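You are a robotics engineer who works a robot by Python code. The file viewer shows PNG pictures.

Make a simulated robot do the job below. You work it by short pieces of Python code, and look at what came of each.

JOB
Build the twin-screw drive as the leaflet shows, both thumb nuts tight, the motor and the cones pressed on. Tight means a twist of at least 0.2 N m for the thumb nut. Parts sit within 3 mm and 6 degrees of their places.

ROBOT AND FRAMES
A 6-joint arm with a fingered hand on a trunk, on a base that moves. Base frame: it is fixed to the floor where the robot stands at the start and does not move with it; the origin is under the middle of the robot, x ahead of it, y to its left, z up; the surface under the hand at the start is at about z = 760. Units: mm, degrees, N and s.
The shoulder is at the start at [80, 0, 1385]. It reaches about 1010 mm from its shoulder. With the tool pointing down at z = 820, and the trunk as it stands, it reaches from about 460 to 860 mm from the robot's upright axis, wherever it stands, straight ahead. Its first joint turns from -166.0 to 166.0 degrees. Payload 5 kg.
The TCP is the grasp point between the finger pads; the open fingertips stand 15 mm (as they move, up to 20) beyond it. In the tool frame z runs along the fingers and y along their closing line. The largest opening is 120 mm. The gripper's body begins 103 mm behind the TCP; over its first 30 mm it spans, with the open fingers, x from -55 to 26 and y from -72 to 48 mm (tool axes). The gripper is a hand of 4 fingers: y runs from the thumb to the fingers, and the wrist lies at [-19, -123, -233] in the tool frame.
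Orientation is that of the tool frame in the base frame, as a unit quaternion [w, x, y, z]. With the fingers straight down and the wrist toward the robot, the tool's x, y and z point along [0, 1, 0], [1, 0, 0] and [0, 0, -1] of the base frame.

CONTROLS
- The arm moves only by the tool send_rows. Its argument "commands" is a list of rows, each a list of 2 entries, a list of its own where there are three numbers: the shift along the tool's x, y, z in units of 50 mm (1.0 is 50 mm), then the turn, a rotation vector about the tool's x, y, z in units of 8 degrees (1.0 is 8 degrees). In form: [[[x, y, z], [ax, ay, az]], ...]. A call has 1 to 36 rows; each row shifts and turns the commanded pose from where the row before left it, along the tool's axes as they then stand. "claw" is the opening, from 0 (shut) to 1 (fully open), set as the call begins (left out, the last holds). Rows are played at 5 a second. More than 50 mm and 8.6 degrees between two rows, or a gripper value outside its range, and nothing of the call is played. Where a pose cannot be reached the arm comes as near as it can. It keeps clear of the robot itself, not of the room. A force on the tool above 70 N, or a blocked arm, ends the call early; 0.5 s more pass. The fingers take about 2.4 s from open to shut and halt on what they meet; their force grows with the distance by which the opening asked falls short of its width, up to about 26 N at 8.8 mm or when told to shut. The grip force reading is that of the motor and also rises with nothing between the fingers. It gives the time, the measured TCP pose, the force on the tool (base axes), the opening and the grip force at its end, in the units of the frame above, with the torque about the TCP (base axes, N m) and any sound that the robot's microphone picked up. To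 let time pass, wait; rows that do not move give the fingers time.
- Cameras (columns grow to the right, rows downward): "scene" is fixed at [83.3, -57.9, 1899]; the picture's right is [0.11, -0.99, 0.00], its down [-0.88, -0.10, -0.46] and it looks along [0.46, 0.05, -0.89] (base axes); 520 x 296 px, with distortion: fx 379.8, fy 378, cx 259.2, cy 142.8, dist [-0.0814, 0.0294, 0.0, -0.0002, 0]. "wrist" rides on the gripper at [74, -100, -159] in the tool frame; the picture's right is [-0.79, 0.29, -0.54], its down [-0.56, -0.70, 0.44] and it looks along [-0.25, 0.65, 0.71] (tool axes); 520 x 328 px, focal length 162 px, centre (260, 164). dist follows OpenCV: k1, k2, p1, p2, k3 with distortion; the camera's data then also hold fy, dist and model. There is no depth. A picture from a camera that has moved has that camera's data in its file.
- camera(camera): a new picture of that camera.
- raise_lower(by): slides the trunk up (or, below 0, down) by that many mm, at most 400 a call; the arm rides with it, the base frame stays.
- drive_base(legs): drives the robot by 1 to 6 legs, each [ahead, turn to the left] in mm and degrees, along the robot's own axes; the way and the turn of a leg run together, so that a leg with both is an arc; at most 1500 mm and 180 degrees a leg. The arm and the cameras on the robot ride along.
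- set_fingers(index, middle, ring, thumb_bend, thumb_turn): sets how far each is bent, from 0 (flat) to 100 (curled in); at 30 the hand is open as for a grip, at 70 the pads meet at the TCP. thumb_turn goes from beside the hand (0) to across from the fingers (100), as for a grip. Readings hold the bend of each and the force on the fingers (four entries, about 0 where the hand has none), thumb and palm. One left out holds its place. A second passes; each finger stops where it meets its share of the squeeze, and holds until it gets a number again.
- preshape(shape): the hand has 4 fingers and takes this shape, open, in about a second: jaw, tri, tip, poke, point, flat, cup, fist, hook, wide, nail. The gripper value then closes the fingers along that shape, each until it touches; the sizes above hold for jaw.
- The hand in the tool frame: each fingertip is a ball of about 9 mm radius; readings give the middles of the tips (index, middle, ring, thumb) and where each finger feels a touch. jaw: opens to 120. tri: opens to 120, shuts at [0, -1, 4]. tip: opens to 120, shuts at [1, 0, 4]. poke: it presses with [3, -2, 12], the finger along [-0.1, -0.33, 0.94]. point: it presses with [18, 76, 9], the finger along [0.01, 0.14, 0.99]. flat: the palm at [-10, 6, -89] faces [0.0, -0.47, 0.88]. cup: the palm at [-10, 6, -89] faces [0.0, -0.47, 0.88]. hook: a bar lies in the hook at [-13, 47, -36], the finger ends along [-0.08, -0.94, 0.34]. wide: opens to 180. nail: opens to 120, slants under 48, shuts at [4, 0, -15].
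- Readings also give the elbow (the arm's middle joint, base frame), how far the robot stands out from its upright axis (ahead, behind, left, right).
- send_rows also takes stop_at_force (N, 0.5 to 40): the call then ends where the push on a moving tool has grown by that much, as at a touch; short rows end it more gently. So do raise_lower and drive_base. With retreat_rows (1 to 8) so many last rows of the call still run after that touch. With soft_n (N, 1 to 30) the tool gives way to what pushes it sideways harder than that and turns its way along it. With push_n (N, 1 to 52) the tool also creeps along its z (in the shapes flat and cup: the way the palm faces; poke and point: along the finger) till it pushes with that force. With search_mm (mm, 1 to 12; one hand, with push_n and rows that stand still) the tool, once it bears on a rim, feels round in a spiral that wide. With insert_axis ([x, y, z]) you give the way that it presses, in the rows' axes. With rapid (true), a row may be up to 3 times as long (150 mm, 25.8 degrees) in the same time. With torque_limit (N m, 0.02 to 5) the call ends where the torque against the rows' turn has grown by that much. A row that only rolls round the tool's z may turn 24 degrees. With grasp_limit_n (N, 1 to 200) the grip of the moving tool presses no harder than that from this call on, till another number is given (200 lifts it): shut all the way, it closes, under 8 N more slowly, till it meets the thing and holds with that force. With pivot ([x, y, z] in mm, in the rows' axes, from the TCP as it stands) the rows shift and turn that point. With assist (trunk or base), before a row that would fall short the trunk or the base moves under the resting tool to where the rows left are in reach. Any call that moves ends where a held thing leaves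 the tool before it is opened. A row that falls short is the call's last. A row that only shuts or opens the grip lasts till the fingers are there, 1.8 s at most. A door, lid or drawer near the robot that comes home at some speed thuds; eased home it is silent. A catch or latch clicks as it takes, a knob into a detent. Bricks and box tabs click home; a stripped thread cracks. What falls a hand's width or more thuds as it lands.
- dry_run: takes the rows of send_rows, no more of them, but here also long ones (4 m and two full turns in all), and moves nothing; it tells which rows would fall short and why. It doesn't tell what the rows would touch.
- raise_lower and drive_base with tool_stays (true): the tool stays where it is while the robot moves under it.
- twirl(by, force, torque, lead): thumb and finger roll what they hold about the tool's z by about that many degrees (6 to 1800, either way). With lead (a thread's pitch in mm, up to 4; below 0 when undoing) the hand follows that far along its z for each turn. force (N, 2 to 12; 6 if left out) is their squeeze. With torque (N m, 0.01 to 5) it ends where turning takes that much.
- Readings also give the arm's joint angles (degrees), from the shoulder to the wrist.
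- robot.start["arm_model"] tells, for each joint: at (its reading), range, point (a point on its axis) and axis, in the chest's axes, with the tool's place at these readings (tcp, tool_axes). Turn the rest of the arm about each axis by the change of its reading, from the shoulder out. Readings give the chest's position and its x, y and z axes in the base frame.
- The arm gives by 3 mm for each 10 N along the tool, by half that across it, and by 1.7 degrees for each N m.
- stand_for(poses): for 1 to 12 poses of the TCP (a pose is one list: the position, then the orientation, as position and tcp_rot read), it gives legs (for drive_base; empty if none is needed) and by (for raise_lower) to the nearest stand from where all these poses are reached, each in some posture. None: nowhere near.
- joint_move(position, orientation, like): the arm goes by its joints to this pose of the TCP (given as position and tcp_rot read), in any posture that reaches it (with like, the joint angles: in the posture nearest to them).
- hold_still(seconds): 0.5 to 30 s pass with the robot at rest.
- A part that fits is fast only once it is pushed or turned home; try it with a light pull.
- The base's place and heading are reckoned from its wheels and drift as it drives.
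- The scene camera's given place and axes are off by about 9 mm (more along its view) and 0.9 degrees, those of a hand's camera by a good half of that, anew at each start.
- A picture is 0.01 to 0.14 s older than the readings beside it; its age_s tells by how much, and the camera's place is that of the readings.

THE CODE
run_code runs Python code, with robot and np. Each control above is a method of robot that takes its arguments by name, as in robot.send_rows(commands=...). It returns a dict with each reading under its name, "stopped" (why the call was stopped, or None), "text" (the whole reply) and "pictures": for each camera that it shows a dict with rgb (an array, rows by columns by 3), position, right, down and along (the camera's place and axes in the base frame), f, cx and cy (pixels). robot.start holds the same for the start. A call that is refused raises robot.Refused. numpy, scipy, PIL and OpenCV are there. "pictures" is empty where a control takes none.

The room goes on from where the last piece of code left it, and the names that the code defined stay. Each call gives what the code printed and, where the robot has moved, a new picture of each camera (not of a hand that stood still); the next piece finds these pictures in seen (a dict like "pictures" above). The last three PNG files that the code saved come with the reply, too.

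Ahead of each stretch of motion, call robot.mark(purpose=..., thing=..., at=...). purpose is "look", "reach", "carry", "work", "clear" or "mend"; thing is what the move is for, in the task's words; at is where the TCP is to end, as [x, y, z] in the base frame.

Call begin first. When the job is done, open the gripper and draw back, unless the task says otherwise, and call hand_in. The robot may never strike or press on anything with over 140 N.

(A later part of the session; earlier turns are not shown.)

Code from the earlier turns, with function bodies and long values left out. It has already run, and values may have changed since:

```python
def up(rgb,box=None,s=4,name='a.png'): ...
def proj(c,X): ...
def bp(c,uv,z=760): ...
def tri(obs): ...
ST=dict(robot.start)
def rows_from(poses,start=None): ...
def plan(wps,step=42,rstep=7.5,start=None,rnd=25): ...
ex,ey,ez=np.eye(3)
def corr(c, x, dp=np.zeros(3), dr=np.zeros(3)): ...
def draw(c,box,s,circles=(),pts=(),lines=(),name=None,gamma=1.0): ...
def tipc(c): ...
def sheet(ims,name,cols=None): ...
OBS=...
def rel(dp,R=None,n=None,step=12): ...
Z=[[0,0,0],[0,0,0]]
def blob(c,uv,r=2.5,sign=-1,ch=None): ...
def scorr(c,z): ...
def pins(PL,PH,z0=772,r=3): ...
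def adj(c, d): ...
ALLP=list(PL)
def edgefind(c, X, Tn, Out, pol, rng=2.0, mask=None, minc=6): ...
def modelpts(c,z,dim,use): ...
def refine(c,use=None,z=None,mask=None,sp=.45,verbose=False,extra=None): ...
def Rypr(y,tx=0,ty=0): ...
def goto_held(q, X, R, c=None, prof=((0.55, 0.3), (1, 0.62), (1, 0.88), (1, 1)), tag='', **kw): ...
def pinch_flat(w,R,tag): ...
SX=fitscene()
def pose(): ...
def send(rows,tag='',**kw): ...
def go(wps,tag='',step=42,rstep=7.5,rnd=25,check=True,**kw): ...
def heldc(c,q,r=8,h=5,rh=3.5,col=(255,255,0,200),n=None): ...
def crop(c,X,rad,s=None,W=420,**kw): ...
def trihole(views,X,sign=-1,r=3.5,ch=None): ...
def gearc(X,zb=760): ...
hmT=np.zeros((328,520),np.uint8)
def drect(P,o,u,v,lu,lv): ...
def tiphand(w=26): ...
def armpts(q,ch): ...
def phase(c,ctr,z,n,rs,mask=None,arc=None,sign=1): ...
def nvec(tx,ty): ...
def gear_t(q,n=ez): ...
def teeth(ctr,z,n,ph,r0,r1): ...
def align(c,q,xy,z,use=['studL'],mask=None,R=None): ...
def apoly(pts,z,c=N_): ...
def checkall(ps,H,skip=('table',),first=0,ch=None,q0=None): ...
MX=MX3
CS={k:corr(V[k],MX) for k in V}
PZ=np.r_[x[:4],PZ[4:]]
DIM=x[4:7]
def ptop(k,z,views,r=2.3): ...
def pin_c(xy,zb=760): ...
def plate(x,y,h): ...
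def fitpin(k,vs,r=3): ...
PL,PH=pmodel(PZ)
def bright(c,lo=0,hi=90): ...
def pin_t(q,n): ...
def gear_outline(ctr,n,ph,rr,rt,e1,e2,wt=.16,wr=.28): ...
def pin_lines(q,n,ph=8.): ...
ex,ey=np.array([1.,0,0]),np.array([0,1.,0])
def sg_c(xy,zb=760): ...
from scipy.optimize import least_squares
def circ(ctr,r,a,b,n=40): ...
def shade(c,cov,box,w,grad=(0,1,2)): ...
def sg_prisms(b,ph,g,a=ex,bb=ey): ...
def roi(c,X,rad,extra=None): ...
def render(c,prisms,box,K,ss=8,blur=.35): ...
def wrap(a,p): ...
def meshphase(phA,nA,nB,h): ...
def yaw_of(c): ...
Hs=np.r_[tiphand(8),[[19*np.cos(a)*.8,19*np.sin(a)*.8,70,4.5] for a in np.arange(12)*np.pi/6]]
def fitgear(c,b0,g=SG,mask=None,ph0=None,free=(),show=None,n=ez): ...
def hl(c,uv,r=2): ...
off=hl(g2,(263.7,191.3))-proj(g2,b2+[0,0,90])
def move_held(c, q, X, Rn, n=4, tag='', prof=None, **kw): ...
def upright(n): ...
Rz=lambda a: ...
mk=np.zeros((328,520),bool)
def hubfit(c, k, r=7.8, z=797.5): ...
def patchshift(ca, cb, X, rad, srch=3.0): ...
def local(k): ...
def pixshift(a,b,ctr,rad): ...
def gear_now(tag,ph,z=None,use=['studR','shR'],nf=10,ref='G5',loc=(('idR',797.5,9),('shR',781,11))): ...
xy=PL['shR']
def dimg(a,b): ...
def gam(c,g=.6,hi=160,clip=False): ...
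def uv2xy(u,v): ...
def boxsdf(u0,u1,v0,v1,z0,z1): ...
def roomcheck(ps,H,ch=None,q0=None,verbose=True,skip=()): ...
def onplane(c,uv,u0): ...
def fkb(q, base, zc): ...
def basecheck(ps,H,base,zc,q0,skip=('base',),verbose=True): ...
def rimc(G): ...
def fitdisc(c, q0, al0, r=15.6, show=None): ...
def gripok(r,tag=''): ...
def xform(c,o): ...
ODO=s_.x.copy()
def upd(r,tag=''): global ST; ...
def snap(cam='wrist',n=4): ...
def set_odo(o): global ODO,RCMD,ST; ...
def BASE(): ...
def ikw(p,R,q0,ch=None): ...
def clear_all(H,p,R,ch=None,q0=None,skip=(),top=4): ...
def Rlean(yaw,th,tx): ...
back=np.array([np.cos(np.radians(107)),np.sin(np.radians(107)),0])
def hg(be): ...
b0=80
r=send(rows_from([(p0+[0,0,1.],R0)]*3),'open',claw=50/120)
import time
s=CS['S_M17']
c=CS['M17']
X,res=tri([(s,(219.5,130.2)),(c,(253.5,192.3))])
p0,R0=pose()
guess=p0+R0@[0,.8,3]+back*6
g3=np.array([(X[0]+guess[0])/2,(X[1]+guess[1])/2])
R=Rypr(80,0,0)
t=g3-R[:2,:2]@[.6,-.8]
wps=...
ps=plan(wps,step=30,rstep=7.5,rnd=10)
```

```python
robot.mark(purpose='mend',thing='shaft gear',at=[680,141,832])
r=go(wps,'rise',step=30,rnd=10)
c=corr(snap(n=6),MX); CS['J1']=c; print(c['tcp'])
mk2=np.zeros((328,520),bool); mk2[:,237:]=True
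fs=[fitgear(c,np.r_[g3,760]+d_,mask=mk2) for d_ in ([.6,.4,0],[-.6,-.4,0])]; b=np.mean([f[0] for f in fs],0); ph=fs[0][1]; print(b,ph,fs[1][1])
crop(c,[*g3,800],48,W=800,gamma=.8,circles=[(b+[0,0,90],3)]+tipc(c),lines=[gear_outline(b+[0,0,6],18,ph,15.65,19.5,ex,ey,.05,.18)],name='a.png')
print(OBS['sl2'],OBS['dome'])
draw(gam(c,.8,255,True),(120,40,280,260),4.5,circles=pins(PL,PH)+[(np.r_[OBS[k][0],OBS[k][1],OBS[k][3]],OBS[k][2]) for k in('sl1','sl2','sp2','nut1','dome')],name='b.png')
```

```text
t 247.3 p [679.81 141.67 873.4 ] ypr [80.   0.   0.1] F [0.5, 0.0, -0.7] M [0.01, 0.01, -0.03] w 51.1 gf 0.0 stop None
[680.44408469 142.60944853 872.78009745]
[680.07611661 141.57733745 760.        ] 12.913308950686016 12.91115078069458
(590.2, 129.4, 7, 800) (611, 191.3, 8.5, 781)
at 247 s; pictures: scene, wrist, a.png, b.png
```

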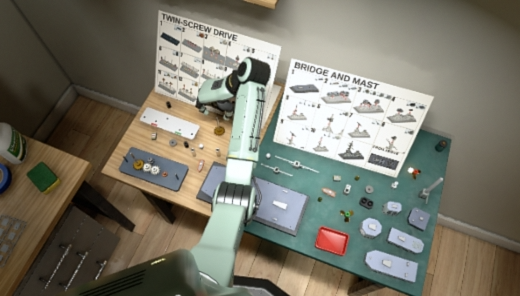

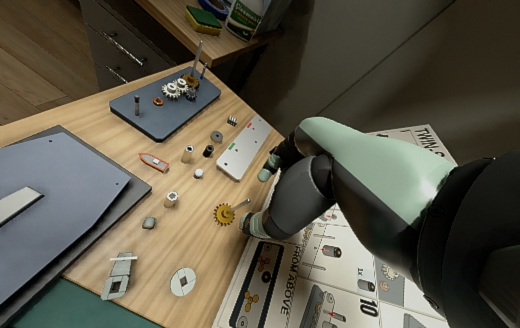

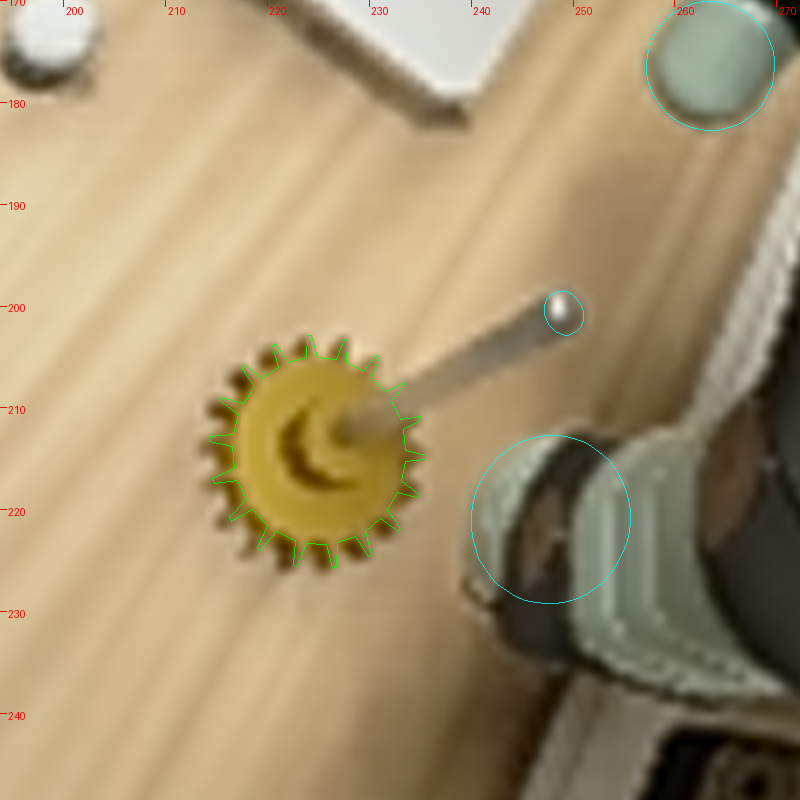

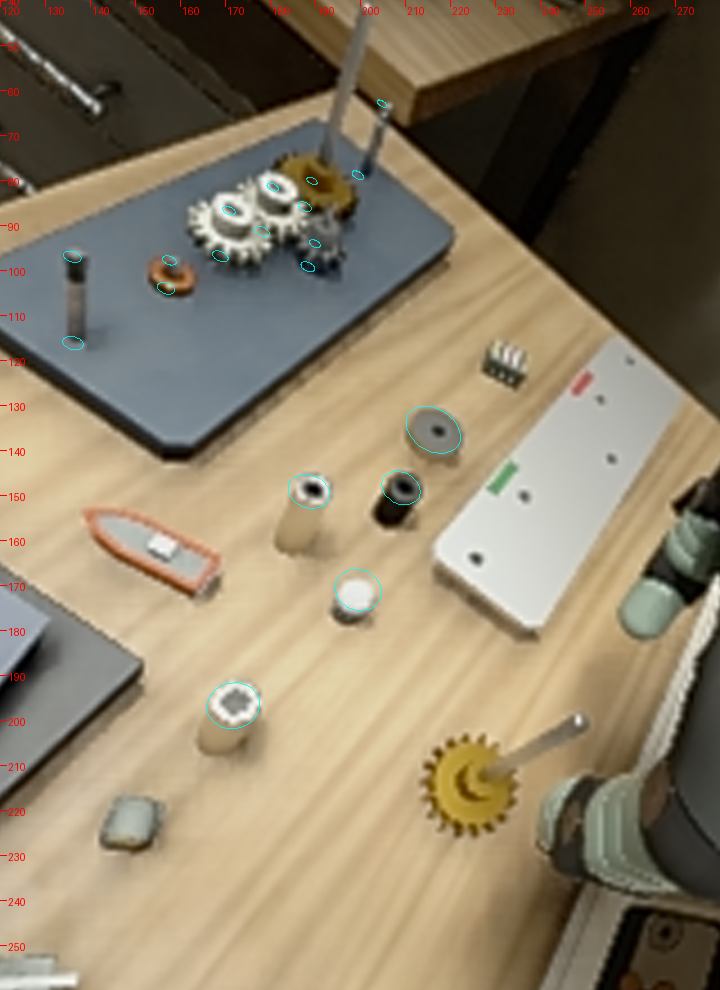

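```python
PT3=np.array([.5,-.8,3.8]); R=Rypr(80,0,0)
r=goto_held(PT3,[*(b[:2]-[.25,.45]-[.8,0]),829],R,c,stop_at_force=4,claw=24/120)
c=corr(snap(n=6),MX); CS['J2']=c
fs=[fitgear(c,b+d_,ph0=ph,mask=mk) for d_ in ([.6,.4,0],[-.6,-.4,0])]; b=np.mean([f[0] for f in fs],0); ph=fs[0][1]; print(b,ph,c['tcp'],ST['fingertips'])
qs=c['Rt'].T@(b-[.25,.45,0]+[0,0,70]-c['tcp']); print('shaft in tool',qs)
u=hl(c,proj(c,b+[0,0,90])+off); print(u,'top in tool',c['Rt'].T@(bp(c,u-off,850)-c['tcp']))
for k,uu in (('G2',(263.7,191.3)),('H2',(265.5,188.2))):
    v=CS[k]; print(k,v['Rt'].T@(bp(v,hl(v,uu)-off,850)-v['tcp']),v['tips'][[0,3]].tolist())
crop(c,[*g3,810],40,W=800,gamma=.9,circles=[(b+[0,0,90],3),(b+[0,0,70],3)]+tipc(c),lines=[gear_outline(b+[0,0,6],18,ph,15.65,19.5,ex,ey,.05,.18)],name='a.png')
```

```text
t 249.4 p [678.31 141.77 834.  ] ypr [79.7  0.1 -0. ] F [0.0, 0.3, 0.3] M [0.02, 0.02, -0.03] w 22.1 gf 0.0 stop None
[678.35367112 142.38821051 760.        ] 12.848279482303964 [677.5603404  142.15629422 833.02724126] [[0.6, 20.0, 4.7], [-11.3, -3.9, -56.5], [-33.4, -7.4, -65.4], [0.5, -21.0, 2.6]]
shaft in tool [-0.57803021 -0.11618946  3.02622958]
[267.40005533 190.74627338] top in tool [ -2.89719983   1.70378479 -16.97886207]
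G2 [  1.13601598  -1.40767705 -15.66012866] [[0.8, 21.0, 5.4], [-0.1, -21.7, 3.2]]
H2 [  1.28405766   1.77354464 -18.63639701] [[0.9, 22.3, 5.8], [-0.5, -21.4, 2.7]]
at 249 s; pictures: scene, wrist, a.png
```

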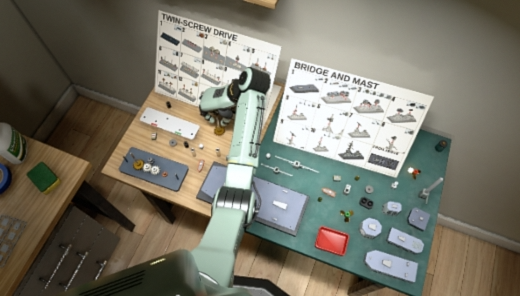

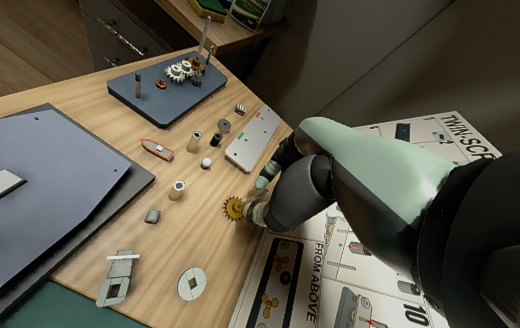

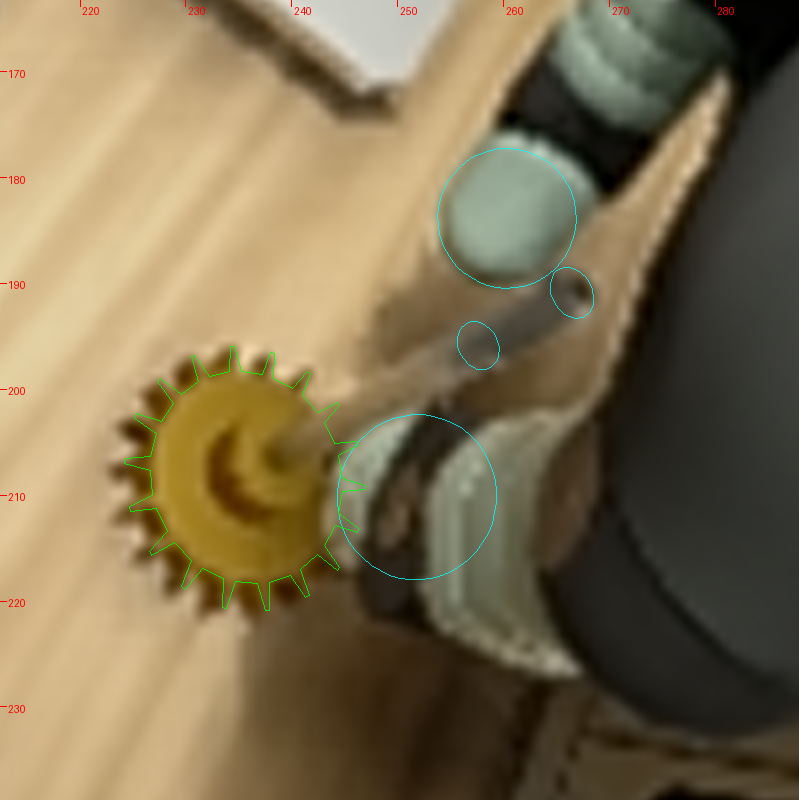

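```python
r=send([[[-1.0/50,.7/50,0],[0,0,0]]]+[Z]*6,'grip sh2',claw=0,grasp_limit_n=15)
print(r['fingertips'],r.get('touch'),r['finger forces'])
c=corr(snap(n=4),MX); CS['J3']=c
fs=[fitgear(c,b+d_,mask=mk) for d_ in ([.6,.4,0],[-.6,-.4,0])]; b=np.mean([f[0] for f in fs],0); ph=fs[0][1]; print(b,ph,fs[1][1],c['tcp'])
print('bottom in tool',c['Rt'].T@(b-c['tcp']))
sheet([draw(gam(CS[k],.8,230,True),(232,175,277,220),7.6) for k in('G3','H3','J3')],'a.png',cols=3)
```

```text
t 251.3 p [679.11 142.47 832.8 ] ypr [79.7  0.1 -0. ] F [-0.2, -0.3, 0.2] M [-0.02, -0.01, 0.01] w 2.2 gf 15.0 stop None
[[3.6, 7.7, 4.6], [-11.6, -4.1, -64.3], [-32.9, -6.4, -72.5], [-0.6, -11.6, 3.1]] [[0.3, 2.3, 4.3], None, None, [-1.4, -3.4, 2.8]] [12.7, 0.0, 0.0, 0.1, 13.2, 0.0]
[680.930004   139.58370071 760.        ] 0.33638506273890284 0.39649164535463677 [679.63531916 142.26738325 832.69505762]
bottom in tool [-1.75915909 -2.26852192 72.69709391]
at 251 s; pictures: scene, wrist, a.png
```

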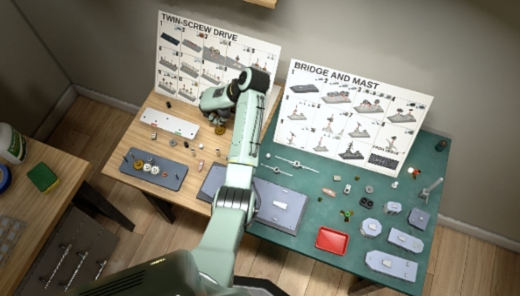

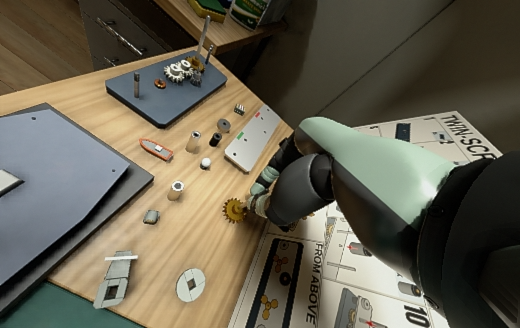

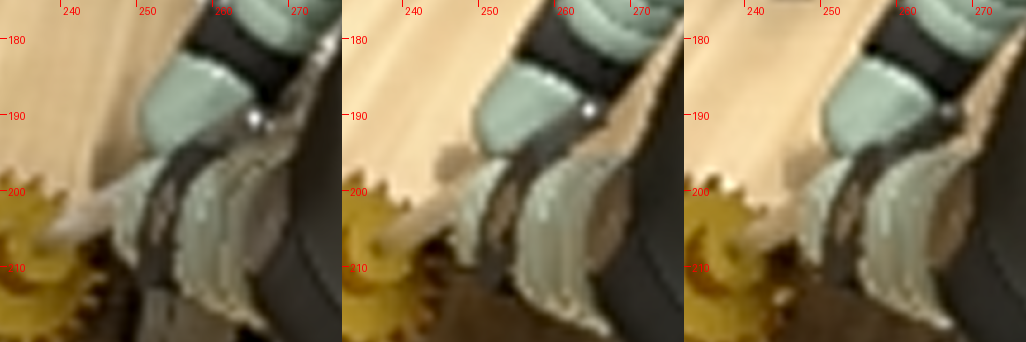

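```python
r=send(rel([0,0,4],n=1)+[Z]*2,'lift'); print(r['fingertips'],r.get('touch'),r['finger forces'])
c=corr(snap(n=4),MX); CS['J4']=c
r=upd(robot.hold_still(seconds=1.5)); print(r['fingertips'],r.get('touch'),r['finger forces'],r['mean force'])
c=corr(snap(n=4),MX); CS['J5']=c
print(pixshift(CS['J4'],CS['J5'],(234,209),6),pixshift(CS['J4'],CS['J5'],(263,192),4),pixshift(CS['J3'],CS['J5'],(234,209),6))
sheet([draw(gam(CS[k],.8,230,True),(220,175,277,225),6) for k in('J3','J4','J5')],'a.png',cols=3)
```

```text
t 252.1 p [681.11 141.87 838.9 ] ypr [79.7  0.1 -0. ] F [-0.3, 0.3, -1.1] M [0.03, -0.02, 0.02] w 1.7 gf 6.9 stop None
[[3.6, 7.7, 4.6], [-10.2, -1.4, -69.8], [-33.0, -5.6, -77.7], [0.1, -12.2, 2.8]] [[0.6, 1.9, 6.0], None, None, [0.2, -4.0, 4.2]] [5.9, 0.0, 0.0, 0.0, 5.5, 0.1]
[[3.6, 7.7, 4.6], [-10.2, -1.4, -69.8], [-33.0, -5.6, -77.7], [0.1, -12.2, 2.8]] [[0.3, 2.2, 5.1], None, None, [0.2, -3.8, 4.0]] [5.8, 0.0, 0.0, 0.1, 5.5, 0.0] [0.17, 0.12, -0.92]
[ 0.37 -0.26] [-0.35  0.3 ] [-0.27  0.98]
at 254 s; pictures: scene, wrist, a.png
```

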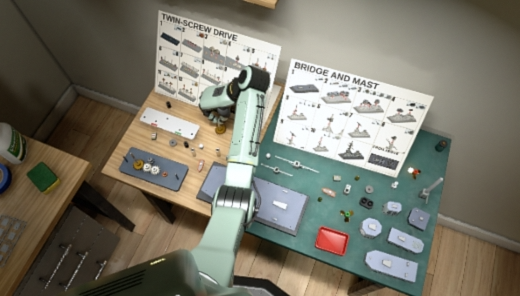

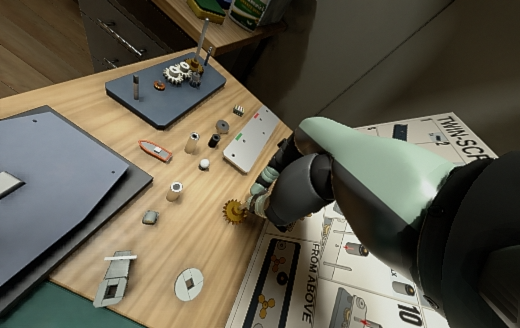

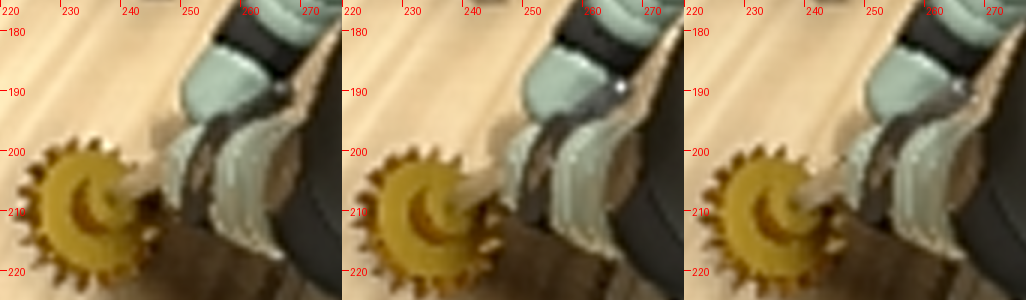

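```python
robot.mark(purpose='carry',thing='shaft gear',at=[float(xy[0]),float(xy[1]),853])
p0,R0=pose(); zS=(CS['J2']['tcp'][2]+CS['J3']['tcp'][2])/2-760; print(zS)
r=go([(p0+[0,8,20],R0),(p0+[-3,35,37],R0)],'lift',step=14,rnd=10,grasp_limit_n=8); print(r['fingertips'],r.get('touch'),r['finger forces'])
c=corr(snap(n=4),MX); CS['J6']=c
QS=np.array([-1.,-3.5,zS+.6]); bb=c['tcp']+c['Rt']@QS; n=ez.copy()
for it in range(2):
    fs=[fitgear(c,bb+d_,mask=mk,n=n) for d_ in ([.6,.4,0],[-.6,-.4,0])]; b=np.mean([f[0] for f in fs],0); ph=fs[0][1]
    tc=np.mean([r['touch'][0],r['touch'][3]],0); qb=c['Rt'].T@(b-[.25,.45,0]-c['tcp']); nS=(tc-qb)/np.linalg.norm(tc-qb); n=c['Rt']@nS
    print(qb,ph,fs[1][1],nS)
crop(c,b+[0,0,45],45,W=700,gamma=.9,circles=[(b+90*n,3)]+tipc(c),lines=[gear_outline(b+[0,0,6],18,ph,15.65,19.5,ex,ey,.05,.18)],name='a.png')
v=refine(CS['J1'],use=['studL','studR'],mask=hmT,sp=1.); print(phase(v,PL['idR'],788,14,[13.5,14.3,15],arc=(300,90)))
```

```text
72.86114944237693
t 255.1 p [677.55 177.26 873.7 ] ypr [79.7  0.2 -0. ] F [-0.2, 0.5, -0.6] M [0.01, -0.01, 0.01] w 2.1 gf 8.2 stop None
[[3.6, 7.7, 4.6], [-10.2, -1.4, -69.8], [-32.7, -4.8, -76.9], [0.1, -12.2, 2.8]] [[0.8, 1.3, 4.8], None, None, [0.0, -4.6, 3.4]] [6.9, 0.0, 0.0, 0.0, 6.6, 0.0]
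[-2.11276452 -4.99418959 73.46156303] 18.838254181738492 18.282622873703133 [ 0.03616135  0.04812644 -0.99818646]
[-2.2588211  -5.21581064 73.46228393] 17.203801781140246 17.371420580432524 [ 0.0382538   0.05130312 -0.99795022]
refine [-0.35  0.49 -0.13  0.12 -0.01  0.43] 220 med px 0.14
(6.1, 20.9)
at 255 s; pictures: scene, wrist, a.png
```

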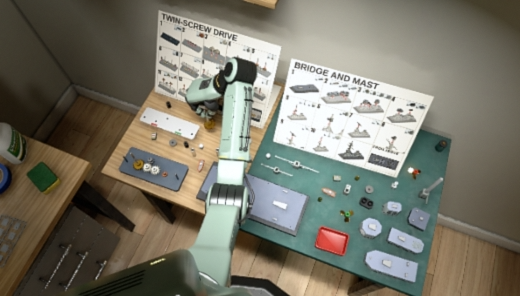

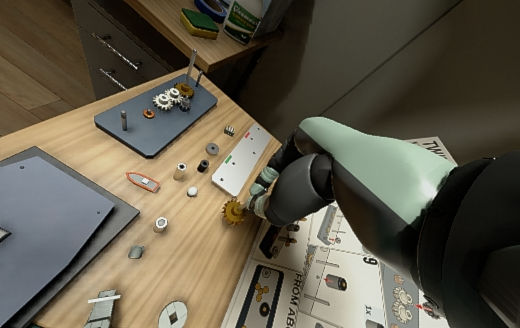

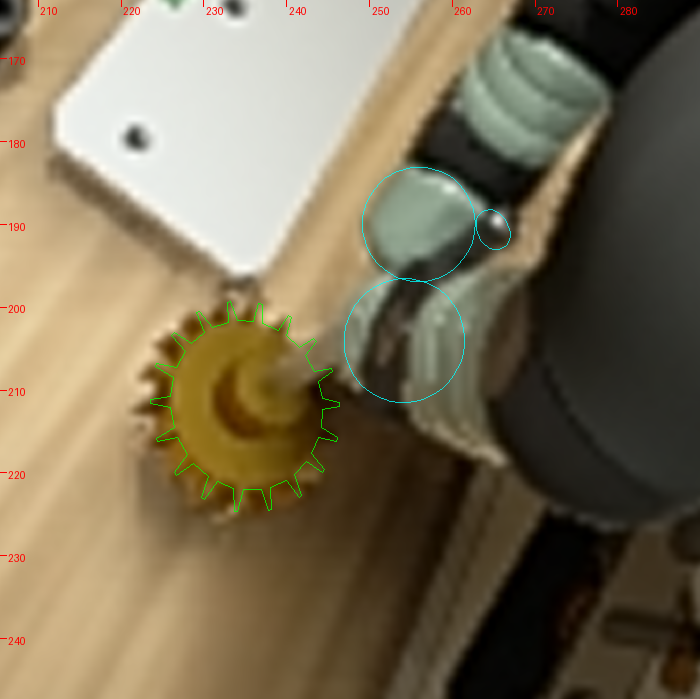

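```python
SG=dict(rt=19.4,rr=15.6,t=8.,rh=7,hh=15.,wt=.05,wr=.18,rs=3)
def fit2(c,b0,ph0=None,n=ez,mask=None,g_=.7):
    fs=[fitgear(gam(c,g_,220),np.array(b0,float)+d_,g=SG,ph0=ph0,mask=mk if mask is None else mask,n=n) for d_ in ([.7,.4,0],[-.7,-.4,0],[.3,-.7,0])]
    e=np.array([f[3] for f in fs]); i=np.argsort(e)[:2]; return np.mean([fs[j][0] for j in i],0),fs[i[0]][1]
for k,z in (('G5',791.9),('G6',787.6),('G8',787.5),('G11',790.2),('G12',780.4)):
    b_,p_=fit2(CS[k],np.r_[PL['shL'],z],6); print(k,(b_[:2]-PL['shL']).round(2),round(p_,1))
b,ph=fit2(c,bb,18.5,n); print(c['Rt'].T@(b-c['tcp']),ph)
QS=c['Rt'].T@(b-c['tcp']); nS=(tc-QS)/np.linalg.norm(tc-QS); n=c['Rt']@nS; phT=ph-yaw_of(c); print(nS)
want=meshphase(7,14,18,257.2); dy=20+wrap(want-ph,20); print(want,dy)
p0,R0=pose(); nT_=nS*[.5,1,1]; nT_/=np.linalg.norm(nT_); Rg=Rz(dy)@upright(c['Rt']@nT_)@R0
tgt=np.r_[xy+[0,-1.],804]-Rg@QS
wps=[([650,240,877],Rz(dy*.3)@R0),([590,272,878],Rz(dy*.7)@R0),(tgt,Rg)]
ps=plan(wps,step=24,rnd=25); checkall(ps,Hs,skip=('table','sh2','g2')); print(robot.dry_run(commands=rows_from(ps))['text'][:200])
print(ikw(tgt-[0,0,24],Rg,ST['joint angles']))
```

```text
G5 [-0.58 -0.82] 4.4
G6 [ 0.26 -1.46] 5.4
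G8 [-0.06 -0.99] 6.2
G11 [ 0.79 -0.24] 5.1
G12 [-0.18  0.34] 5.2
[-2.17303381 -5.42804716 73.46320591] 16.703910752466058
[ 0.0370148   0.05434971 -0.99783566]
1.7999999999999545 25.096089247533897
ik 2.9 j6 115 n 12 top:24 top:24 top:25 sp2:20 sp2:19 sp2:20 sp2:25 plate:28 teethR:25 gearR:12 gearR:7 gearR:7
every row is in reach
fingertips at the last pose, as now bent (base frame): [[492.0, 288.0, 873.0], [511.0, 278.0, 947.0], [533.0, 280.0, 954.0], [500.0, 269.0, 874.0]]
(array([  15.8295239 ,   21.7631338 ,    0.        ,   97.26190936,
         44.68992237, -113.20476606,  -70.33583336]), np.float64(1.2802501547763502e-10))
at 255 s; pictures: scene, wrist
```

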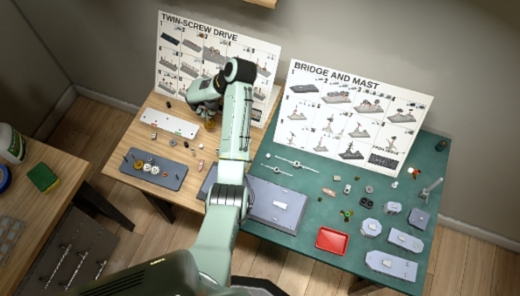

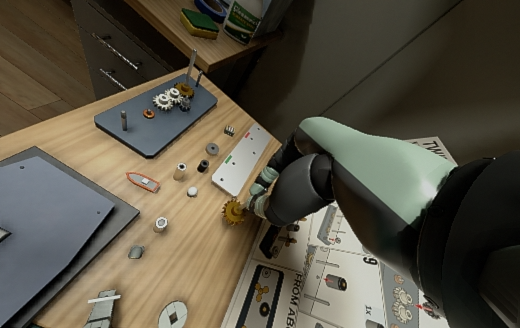

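```python
dy-=20; Rg=Rz(dy)@upright(c['Rt']@nT_)@R0
tgt=np.r_[xy+[0,-1.5],804]-Rg@QS
wps=[([650,240,877],Rz(dy*.3)@R0),([590,272,878],Rz(dy*.7)@R0),(tgt,Rg)]
r=go(wps,'carry sh2',step=24,rnd=25); print(r['fingertips'],r.get('touch'),r['finger forces'])
def gear_now(tag,ph,use=['studL','studR'],nf=3,ref='P2',loc=(('idR',797.5,9),('idL',797.5,9))):
    c=refine(corr(snap(n=nf),MX),use=use,mask=hmT,sp=.7); CS[tag]=c
    bb=c['tcp']+c['Rt']@QS; n=c['Rt']@nS
    b,ph=fit2(c,bb,ph,n)
    lo=[patchshift(CS[ref],c,np.r_[PL[n_],z_],r_) for n_,z_,r_ in loc]
    print('tcp',c['tcp'].round(2),'fit',b.round(2),round(ph,1),'offset',(b[:2]-xy).round(2),'patch',lo,'tool',(c['Rt'].T@(b-c['tcp'])).round(2),'n',n.round(3))
    a=ex-n*(ex@n); a/=np.linalg.norm(a)
    sheet([crop(gam(c,.7,220),b+[0,0,8],36,W=520),crop(gam(c,.7,220),b+[0,0,8],36,W=520,lines=[gear_outline(b+8*n,18,ph,15.6,19.4,a,np.cross(n,a),.05,.18)],circles=[(b+15*n,7,n),(b+15*n,3,n)]+pins(PL,PH))],'a.png')
    return c,b,ph
c,b,ph=gear_now('J7',(phT+79.7+dy)%20)
```

```text
t 258.0 p [494.06 287.05 878.  ] ypr [84.9 -3.6  0.9] F [-0.1, 0.9, 0.0] M [0.0, 0.0, -0.02] w 2.1 gf 7.6 stop None
[[3.6, 7.7, 4.6], [-10.2, -1.4, -69.8], [-32.7, -4.8, -76.9], [0.1, -12.2, 2.8]] [[1.1, 2.3, 4.1], None, None, [0.1, -3.9, 3.9]] [6.7, 0.1, 0.0, 0.0, 6.7, 0.1]
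refine [-1.21 -0.58  0.76 -0.02  0.04  0.25] 130 med px 0.29
tcp [493.45 287.14 878.56] fit [493.17 285.4  804.88] 1.9 offset [-2.7  -3.37] patch [array([0.11, 0.76]), array([-0.28, -0.49])] tool [-1.05 -6.37 73.42] n [-0.022 -0.006  1.   ]
at 258 s; pictures: scene, wrist, a.png
```

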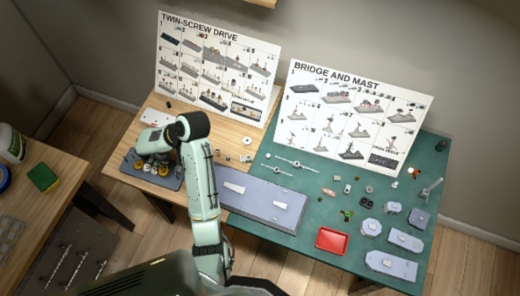

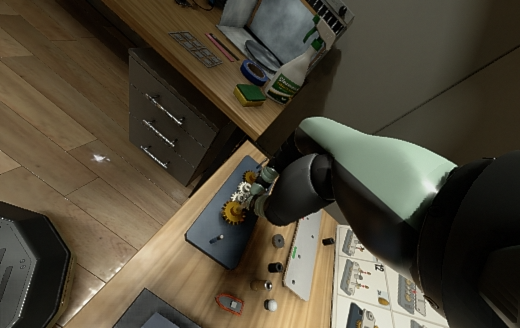

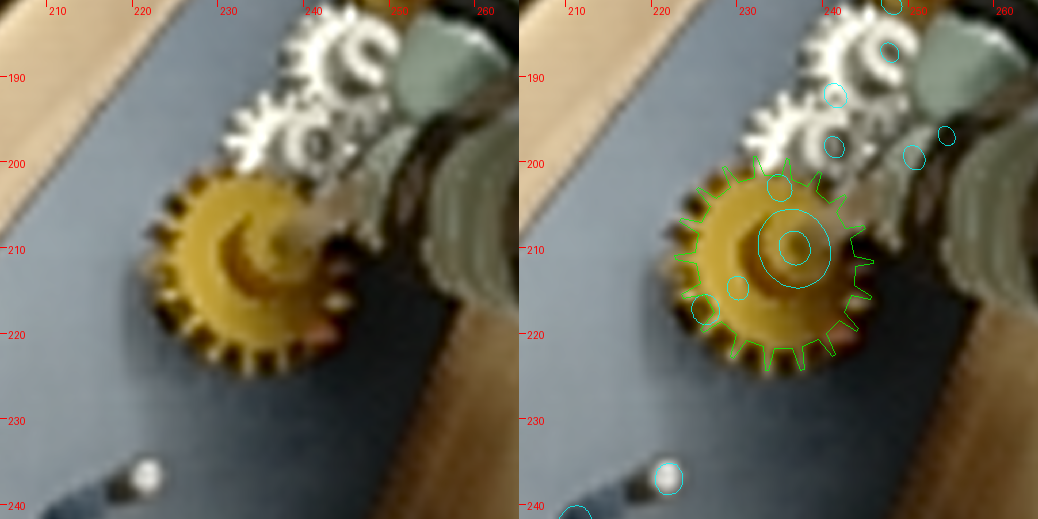

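```python
def refine(c,use=None,z=None,mask=None,sp=.45,verbose=False,extra=None,sr=(.08,.08,.08),rngs=(2,1.5)):
    z=PZ if z is None else z; use=ALLP if use is None else use; d=np.zeros(6)
    for rng in rngs:
        vv=adj(c,d); M=modelpts(vv,z,DIM,use); u,n,ok=edgefind(vv,*M,rng=rng,mask=mask)
        def f(d):
            e=((proj(adj(c,d),M[0])-u)*n).sum(1)[ok]/.4
            return np.r_[np.sign(e)*np.sqrt(np.log1p(e*e)),d[:3]/sp,d[3:]/np.array(sr)]
        s=least_squares(f,d); d=s.x
    print('refine',d.round(2),int(ok.sum()),'med px',round(float(np.median(np.abs(s.fun)))*.4,2))
    o=adj(c,d); o['d']=d; return o
def reodo(views,uses):
    # planar drift that fits the plate in all these views
    P=[];Q=[];A=[]
    for v,use in zip(views,uses):
        c0=corr(v,MX); k=refine(c0,use=use,mask=hmT,sp=np.array([3,3,.6]),sr=(.06,.06,1.),rngs=(3,2,1.5)); P.append(c0['tcp']); Q.append(k['tcp']); A.append(k['d'][5])
    P,Q=np.array(P),np.array(Q); a=float(np.mean(A)); t=(Q-P@Rz(a).T).mean(0); print('turn',round(a,2),'res',(Q-P@Rz(a).T-t).round(1).tolist())
    return np.r_[(Rz(a)@[ODO[0],ODO[1],0]+t)[:2],ODO[2]+a]
o=reodo([CS[k] for k in('J1','J2','J5','J6','J7')],[['studR']]*5); print(ODO,o)
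```

```text
refine [1.14 1.42 0.58 0.03 0.03 0.84] 184 med px 0.07
refine [ 2.36  0.19  0.24 -0.01  0.01  0.61] 184 med px 0.09
refine [ 1.02  0.2  -0.44 -0.05 -0.01  0.69] 183 med px 0.09
refine [0.96 0.68 0.36 0.02 0.02 0.68] 185 med px 0.05
refine [-1.71 -0.66  0.77  0.02  0.01  1.33] 121 med px 0.15
turn 0.83 res [[-0.1, 0.5, 0.3], [1.1, -0.7, -0.1], [-0.2, -0.7, -0.7], [0.2, -0.2, 0.1], [-0.9, 1.1, 0.5]]
[-2.65496421  6.78514213  0.09926834] [ 0.64636537 -2.13927087  0.92654968]
at 258 s; pictures: none, as the robot has not moved
```

```python
o=reodo([CS[k] for k in('J1','J2','J5','J6')],[['studR']]*4); print(o); set_odo(o)
c,b,ph=gear_now('J7',ph,use=['studR'])
draw(gam(c,.8,230,True),(170,130,290,280),6.5,circles=pins(PL,PH),lines=[[[*p_,775.24] for p_ in list(OBS['plate'][0])+[OBS['plate'][0][0]]]],name='b.png')
```

```text
refine [1.14 1.42 0.58 0.03 0.03 0.84] 184 med px 0.07
refine [ 2.36  0.19  0.24 -0.01  0.01  0.61] 184 med px 0.09
refine [ 1.02  0.2  -0.44 -0.05 -0.01  0.69] 183 med px 0.09
refine [0.96 0.68 0.36 0.02 0.02 0.68] 185 med px 0.05
turn 0.7 res [[-0.3, 0.8, 0.4], [0.9, -0.4, 0.1], [-0.5, -0.4, -0.6], [-0.1, 0.1, 0.2]]
[ 0.53643475 -0.93471768  0.80148865]
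refine [-1.02  0.96  0.8   0.03  0.05  0.05] 124 med px 0.23
tcp [493.34 287.03 878.6 ] fit [493.11 285.39 804.92] 2.4 offset [-2.75 -3.37] patch [array([-0.26,  0.81]), array([-0.89, -0.35])] tool [-1.07 -6.31 73.42] n [-0.022 -0.007  1.   ]
at 258 s; pictures: a.png, b.png
```

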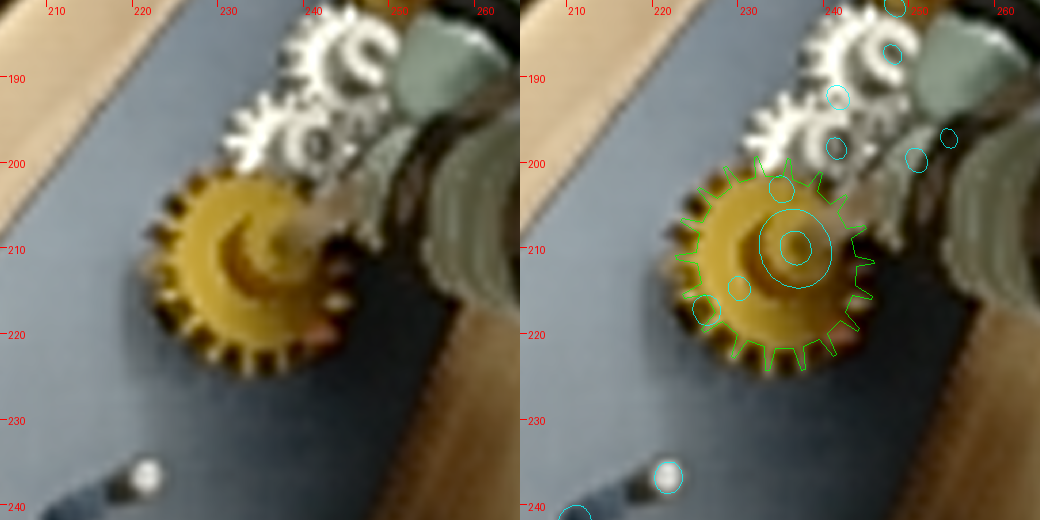

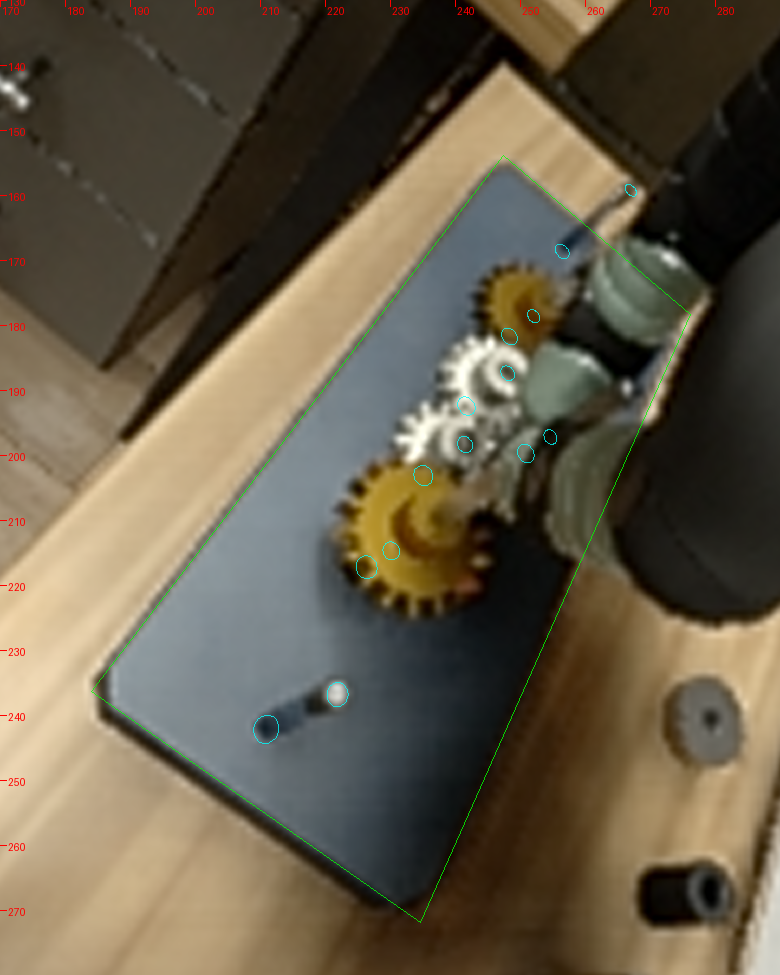

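```python
hmG=hmT.copy(); print(hmT.dtype,hmT.sum())
def gear_now(tag,ph,use=['studL','studR'],nf=3,ref='P4',loc=(('idR',797.5,8),('idL',797.5,8))):
    c=refine(corr(snap(n=nf),MX),use=use,mask=hmT,sp=np.array([1.5,1.5,.5]),sr=(.08,.08,.6),rngs=(2.5,2,1.5)); CS[tag]=c
    bb=c['tcp']+c['Rt']@QS; n=c['Rt']@nS
    b,ph=fit2(c,bb,ph,n)
    lo=[patchshift(CS[ref],c,np.r_[PL[n_],z_],r_) for n_,z_,r_ in loc]; u=proj(c,np.r_[PL['studR'],815])
    print('tcp',c['tcp'].round(2),'fit',b.round(2),round(ph,1),'offset',(b[:2]-xy).round(2),'patch',lo,'stud',(blob(c,u,2.5,1)-u).round(2),'tool',(c['Rt'].T@(b-c['tcp'])).round(2),'n',n.round(3))
    a=ex-n*(ex@n); a/=np.linalg.norm(a)
    sheet([crop(gam(c,.7,220),b+[0,0,8],36,W=520),crop(gam(c,.7,220),b+[0,0,8],36,W=520,lines=[gear_outline(b+8*n,18,ph,15.6,19.4,a,np.cross(n,a),.05,.18)],circles=[(b+15*n,7,n),(b+15*n,3,n)]+pins(PL,PH))],'a.png')
    return c,b,ph
c,b,ph=gear_now('J7',ph)
print('idler',phase(c,PL['idR'],788,14,[13.5,14.3,15],arc=(160,60)))
QS=c['Rt'].T@(b-c['tcp']); tc=np.array([.5,-1.2,4.1]); nS=(tc-QS)/np.linalg.norm(tc-QS); n=c['Rt']@nS; print(n)
pm,Rm=pose(); nn=n*.7+ez*.3; Rn=upright(nn/np.linalg.norm(nn))@Rm
r=move_held(c,QS,[*(xy+[-.3,-.2]),792.5],Rn,prof=[(.5,.15),(.9,.4),(1,.7),(1,.92),(1,1)],tag='align sh2',stop_at_force=3); print(r.get('touch'),r['finger forces'])
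c,b,ph=gear_now('J8',ph)
```

```text
uint8 36197
refine [-1.3   0.99  0.62  0.04  0.03  0.48] 127 med px 0.18
tcp [493.07 287.06 878.43] fit [492.86 285.44 804.75] 3.1 offset [-3.01 -3.32] patch [array([-0.44,  0.86]), array([-1.78, -0.02])] stud [-0.19 -0.21] tool [-1.06 -6.3  73.43] n [-0.022 -0.008  1.   ]
idler (8.6, 19.4)
[-0.00596513  0.01039996  0.99992575]
t 259.5 p [498.55 287.66 866.9 ] ypr [85.6 -3.6  1.1] F [0.0, -1.0, -0.5] M [0.01, 0.01, -0.01] w 0.5 gf 7.5 stop None
[[1.4, 1.0, 4.5], None, None, [0.2, -3.7, 4.0]] [6.5, 0.0, 0.1, 0.1, 6.3, 0.0]
refine [-0.95  0.91  0.14  0.02  0.01 -0.26] 132 med px 0.11
tcp [497.75 290.17 865.9 ] fit [497.01 288.24 792.22] 18.9 offset [ 1.15 -0.53] patch [array([0.59, 0.29]), array([-0.36, -0.06])] stud [ 0.22 -0.17] tool [-0.69 -6.53 73.41] n [-0.004  0.012  1.   ]
at 259 s; pictures: scene, wrist, a.png
```

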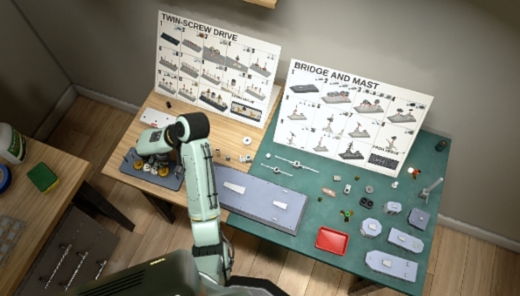

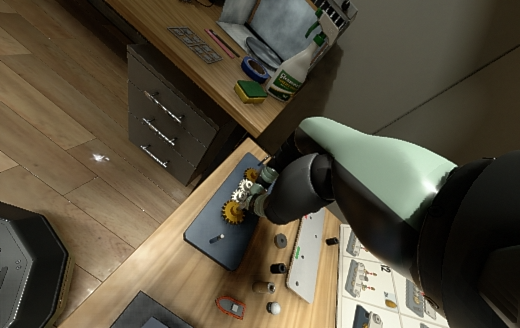

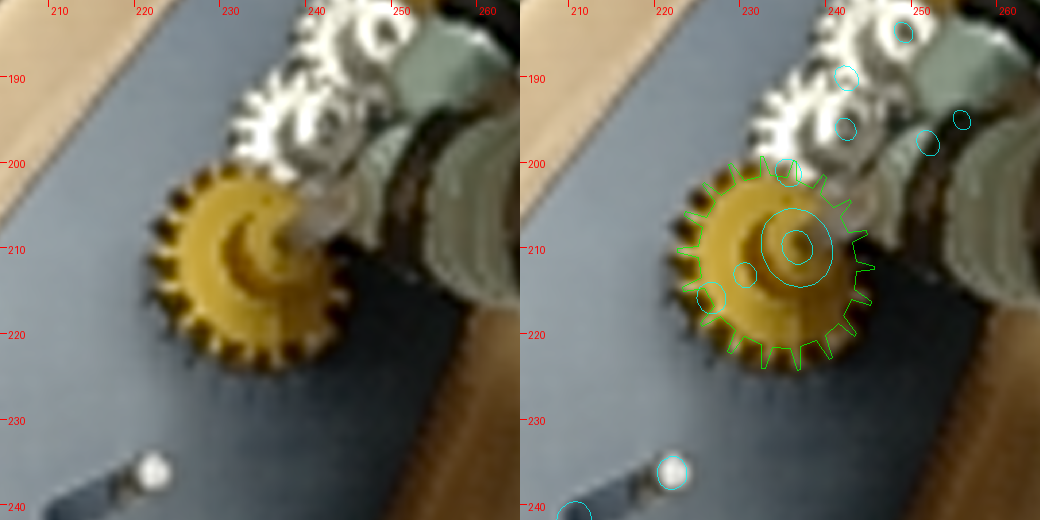

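```python
pi_=phase(c,PL['idR'],788,14,[13.5,14.3,15],arc=(160,60)); pj=phase(CS['J7'],PL['idR'],788,14,[13.5,14.3,15],arc=(160,60)); want=meshphase((pi_[0]+pj[0]+6.1)/3,14,18,257.2); dy=wrap(want-ph,20); print(pi_,pj,want,dy)
QS=c['Rt'].T@(b-c['tcp']); pm,Rm=pose()
r=move_held(c,QS,[*(xy+[-.1,.05]),778.5],Rz(dy)@Rm,prof=[(1,.05),(1,.2),(1,.36),(1,.52),(1,.68),(1,.84),(1,1)],tag='ins sh2',stop_at_force=2.5)
print(r.get('touch'),r['finger forces'])
c,b,ph=gear_now('J9',(ph+dy)%20)
```

```text
(6.7, 25.3) (8.6, 19.4) 1.696296296296282 2.7591241567253917
t 261.6 p [496.32 289.43 856.  ] ypr [88.4 -3.9  1. ] F [-0.5, 0.5, -0.2] M [0.01, 0.0, -0.03] w 0.6 gf 8.2 stop stopped in row 7: the force on the tool changed by as much as was asked; the commanded pose now lies on the row's line, as far along as the tool got
[[0.6, 2.2, 4.8], None, None, [-0.7, -4.4, 4.3]] [7.2, 0.1, 0.0, 0.0, 7.0, 0.1]
refine [-0.3   0.32 -0.33  0.02 -0.01 -0.13] 119 med px 0.11
tcp [496.02 290.44 854.4 ] fit [496.28 289.04 780.72] 1.9 offset [0.42 0.27] patch [array([0.63, 0.59]), array([-0.02, -3.88])] stud [0.47 0.45] tool [-1.63 -6.41 73.4 ] n [-0.004  0.005  1.   ]
at 262 s; pictures: scene, wrist, a.png
```

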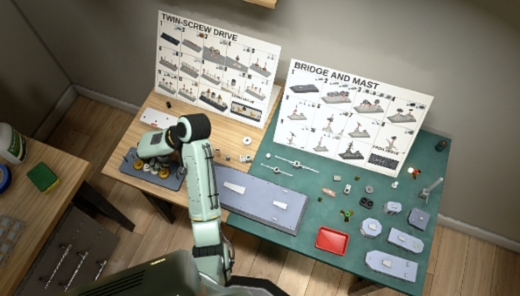

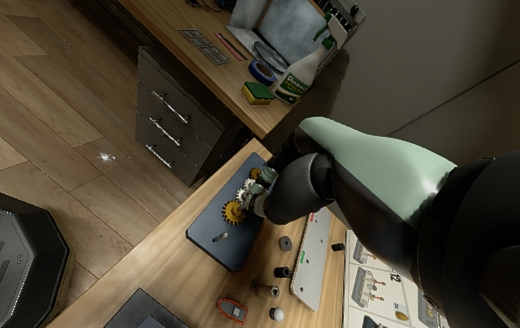

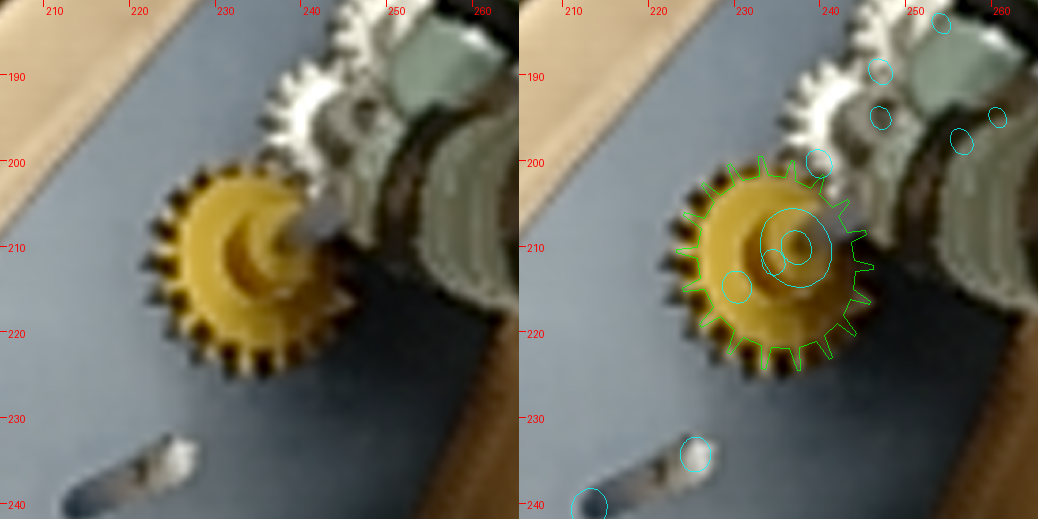

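```python
draw(gam(CS['M14'],.6,255,True),(100,0,290,220),5,name='a.png')
draw(gam(CS['M16'],.6,255,True),(170,0,320,240),4.6,name='b.png')
draw(gam(CS['M15'],.6,255,True),(150,0,320,240),4.6,name='c.png')
```

```text
at 262 s; pictures: a.png, b.png, c.png
```

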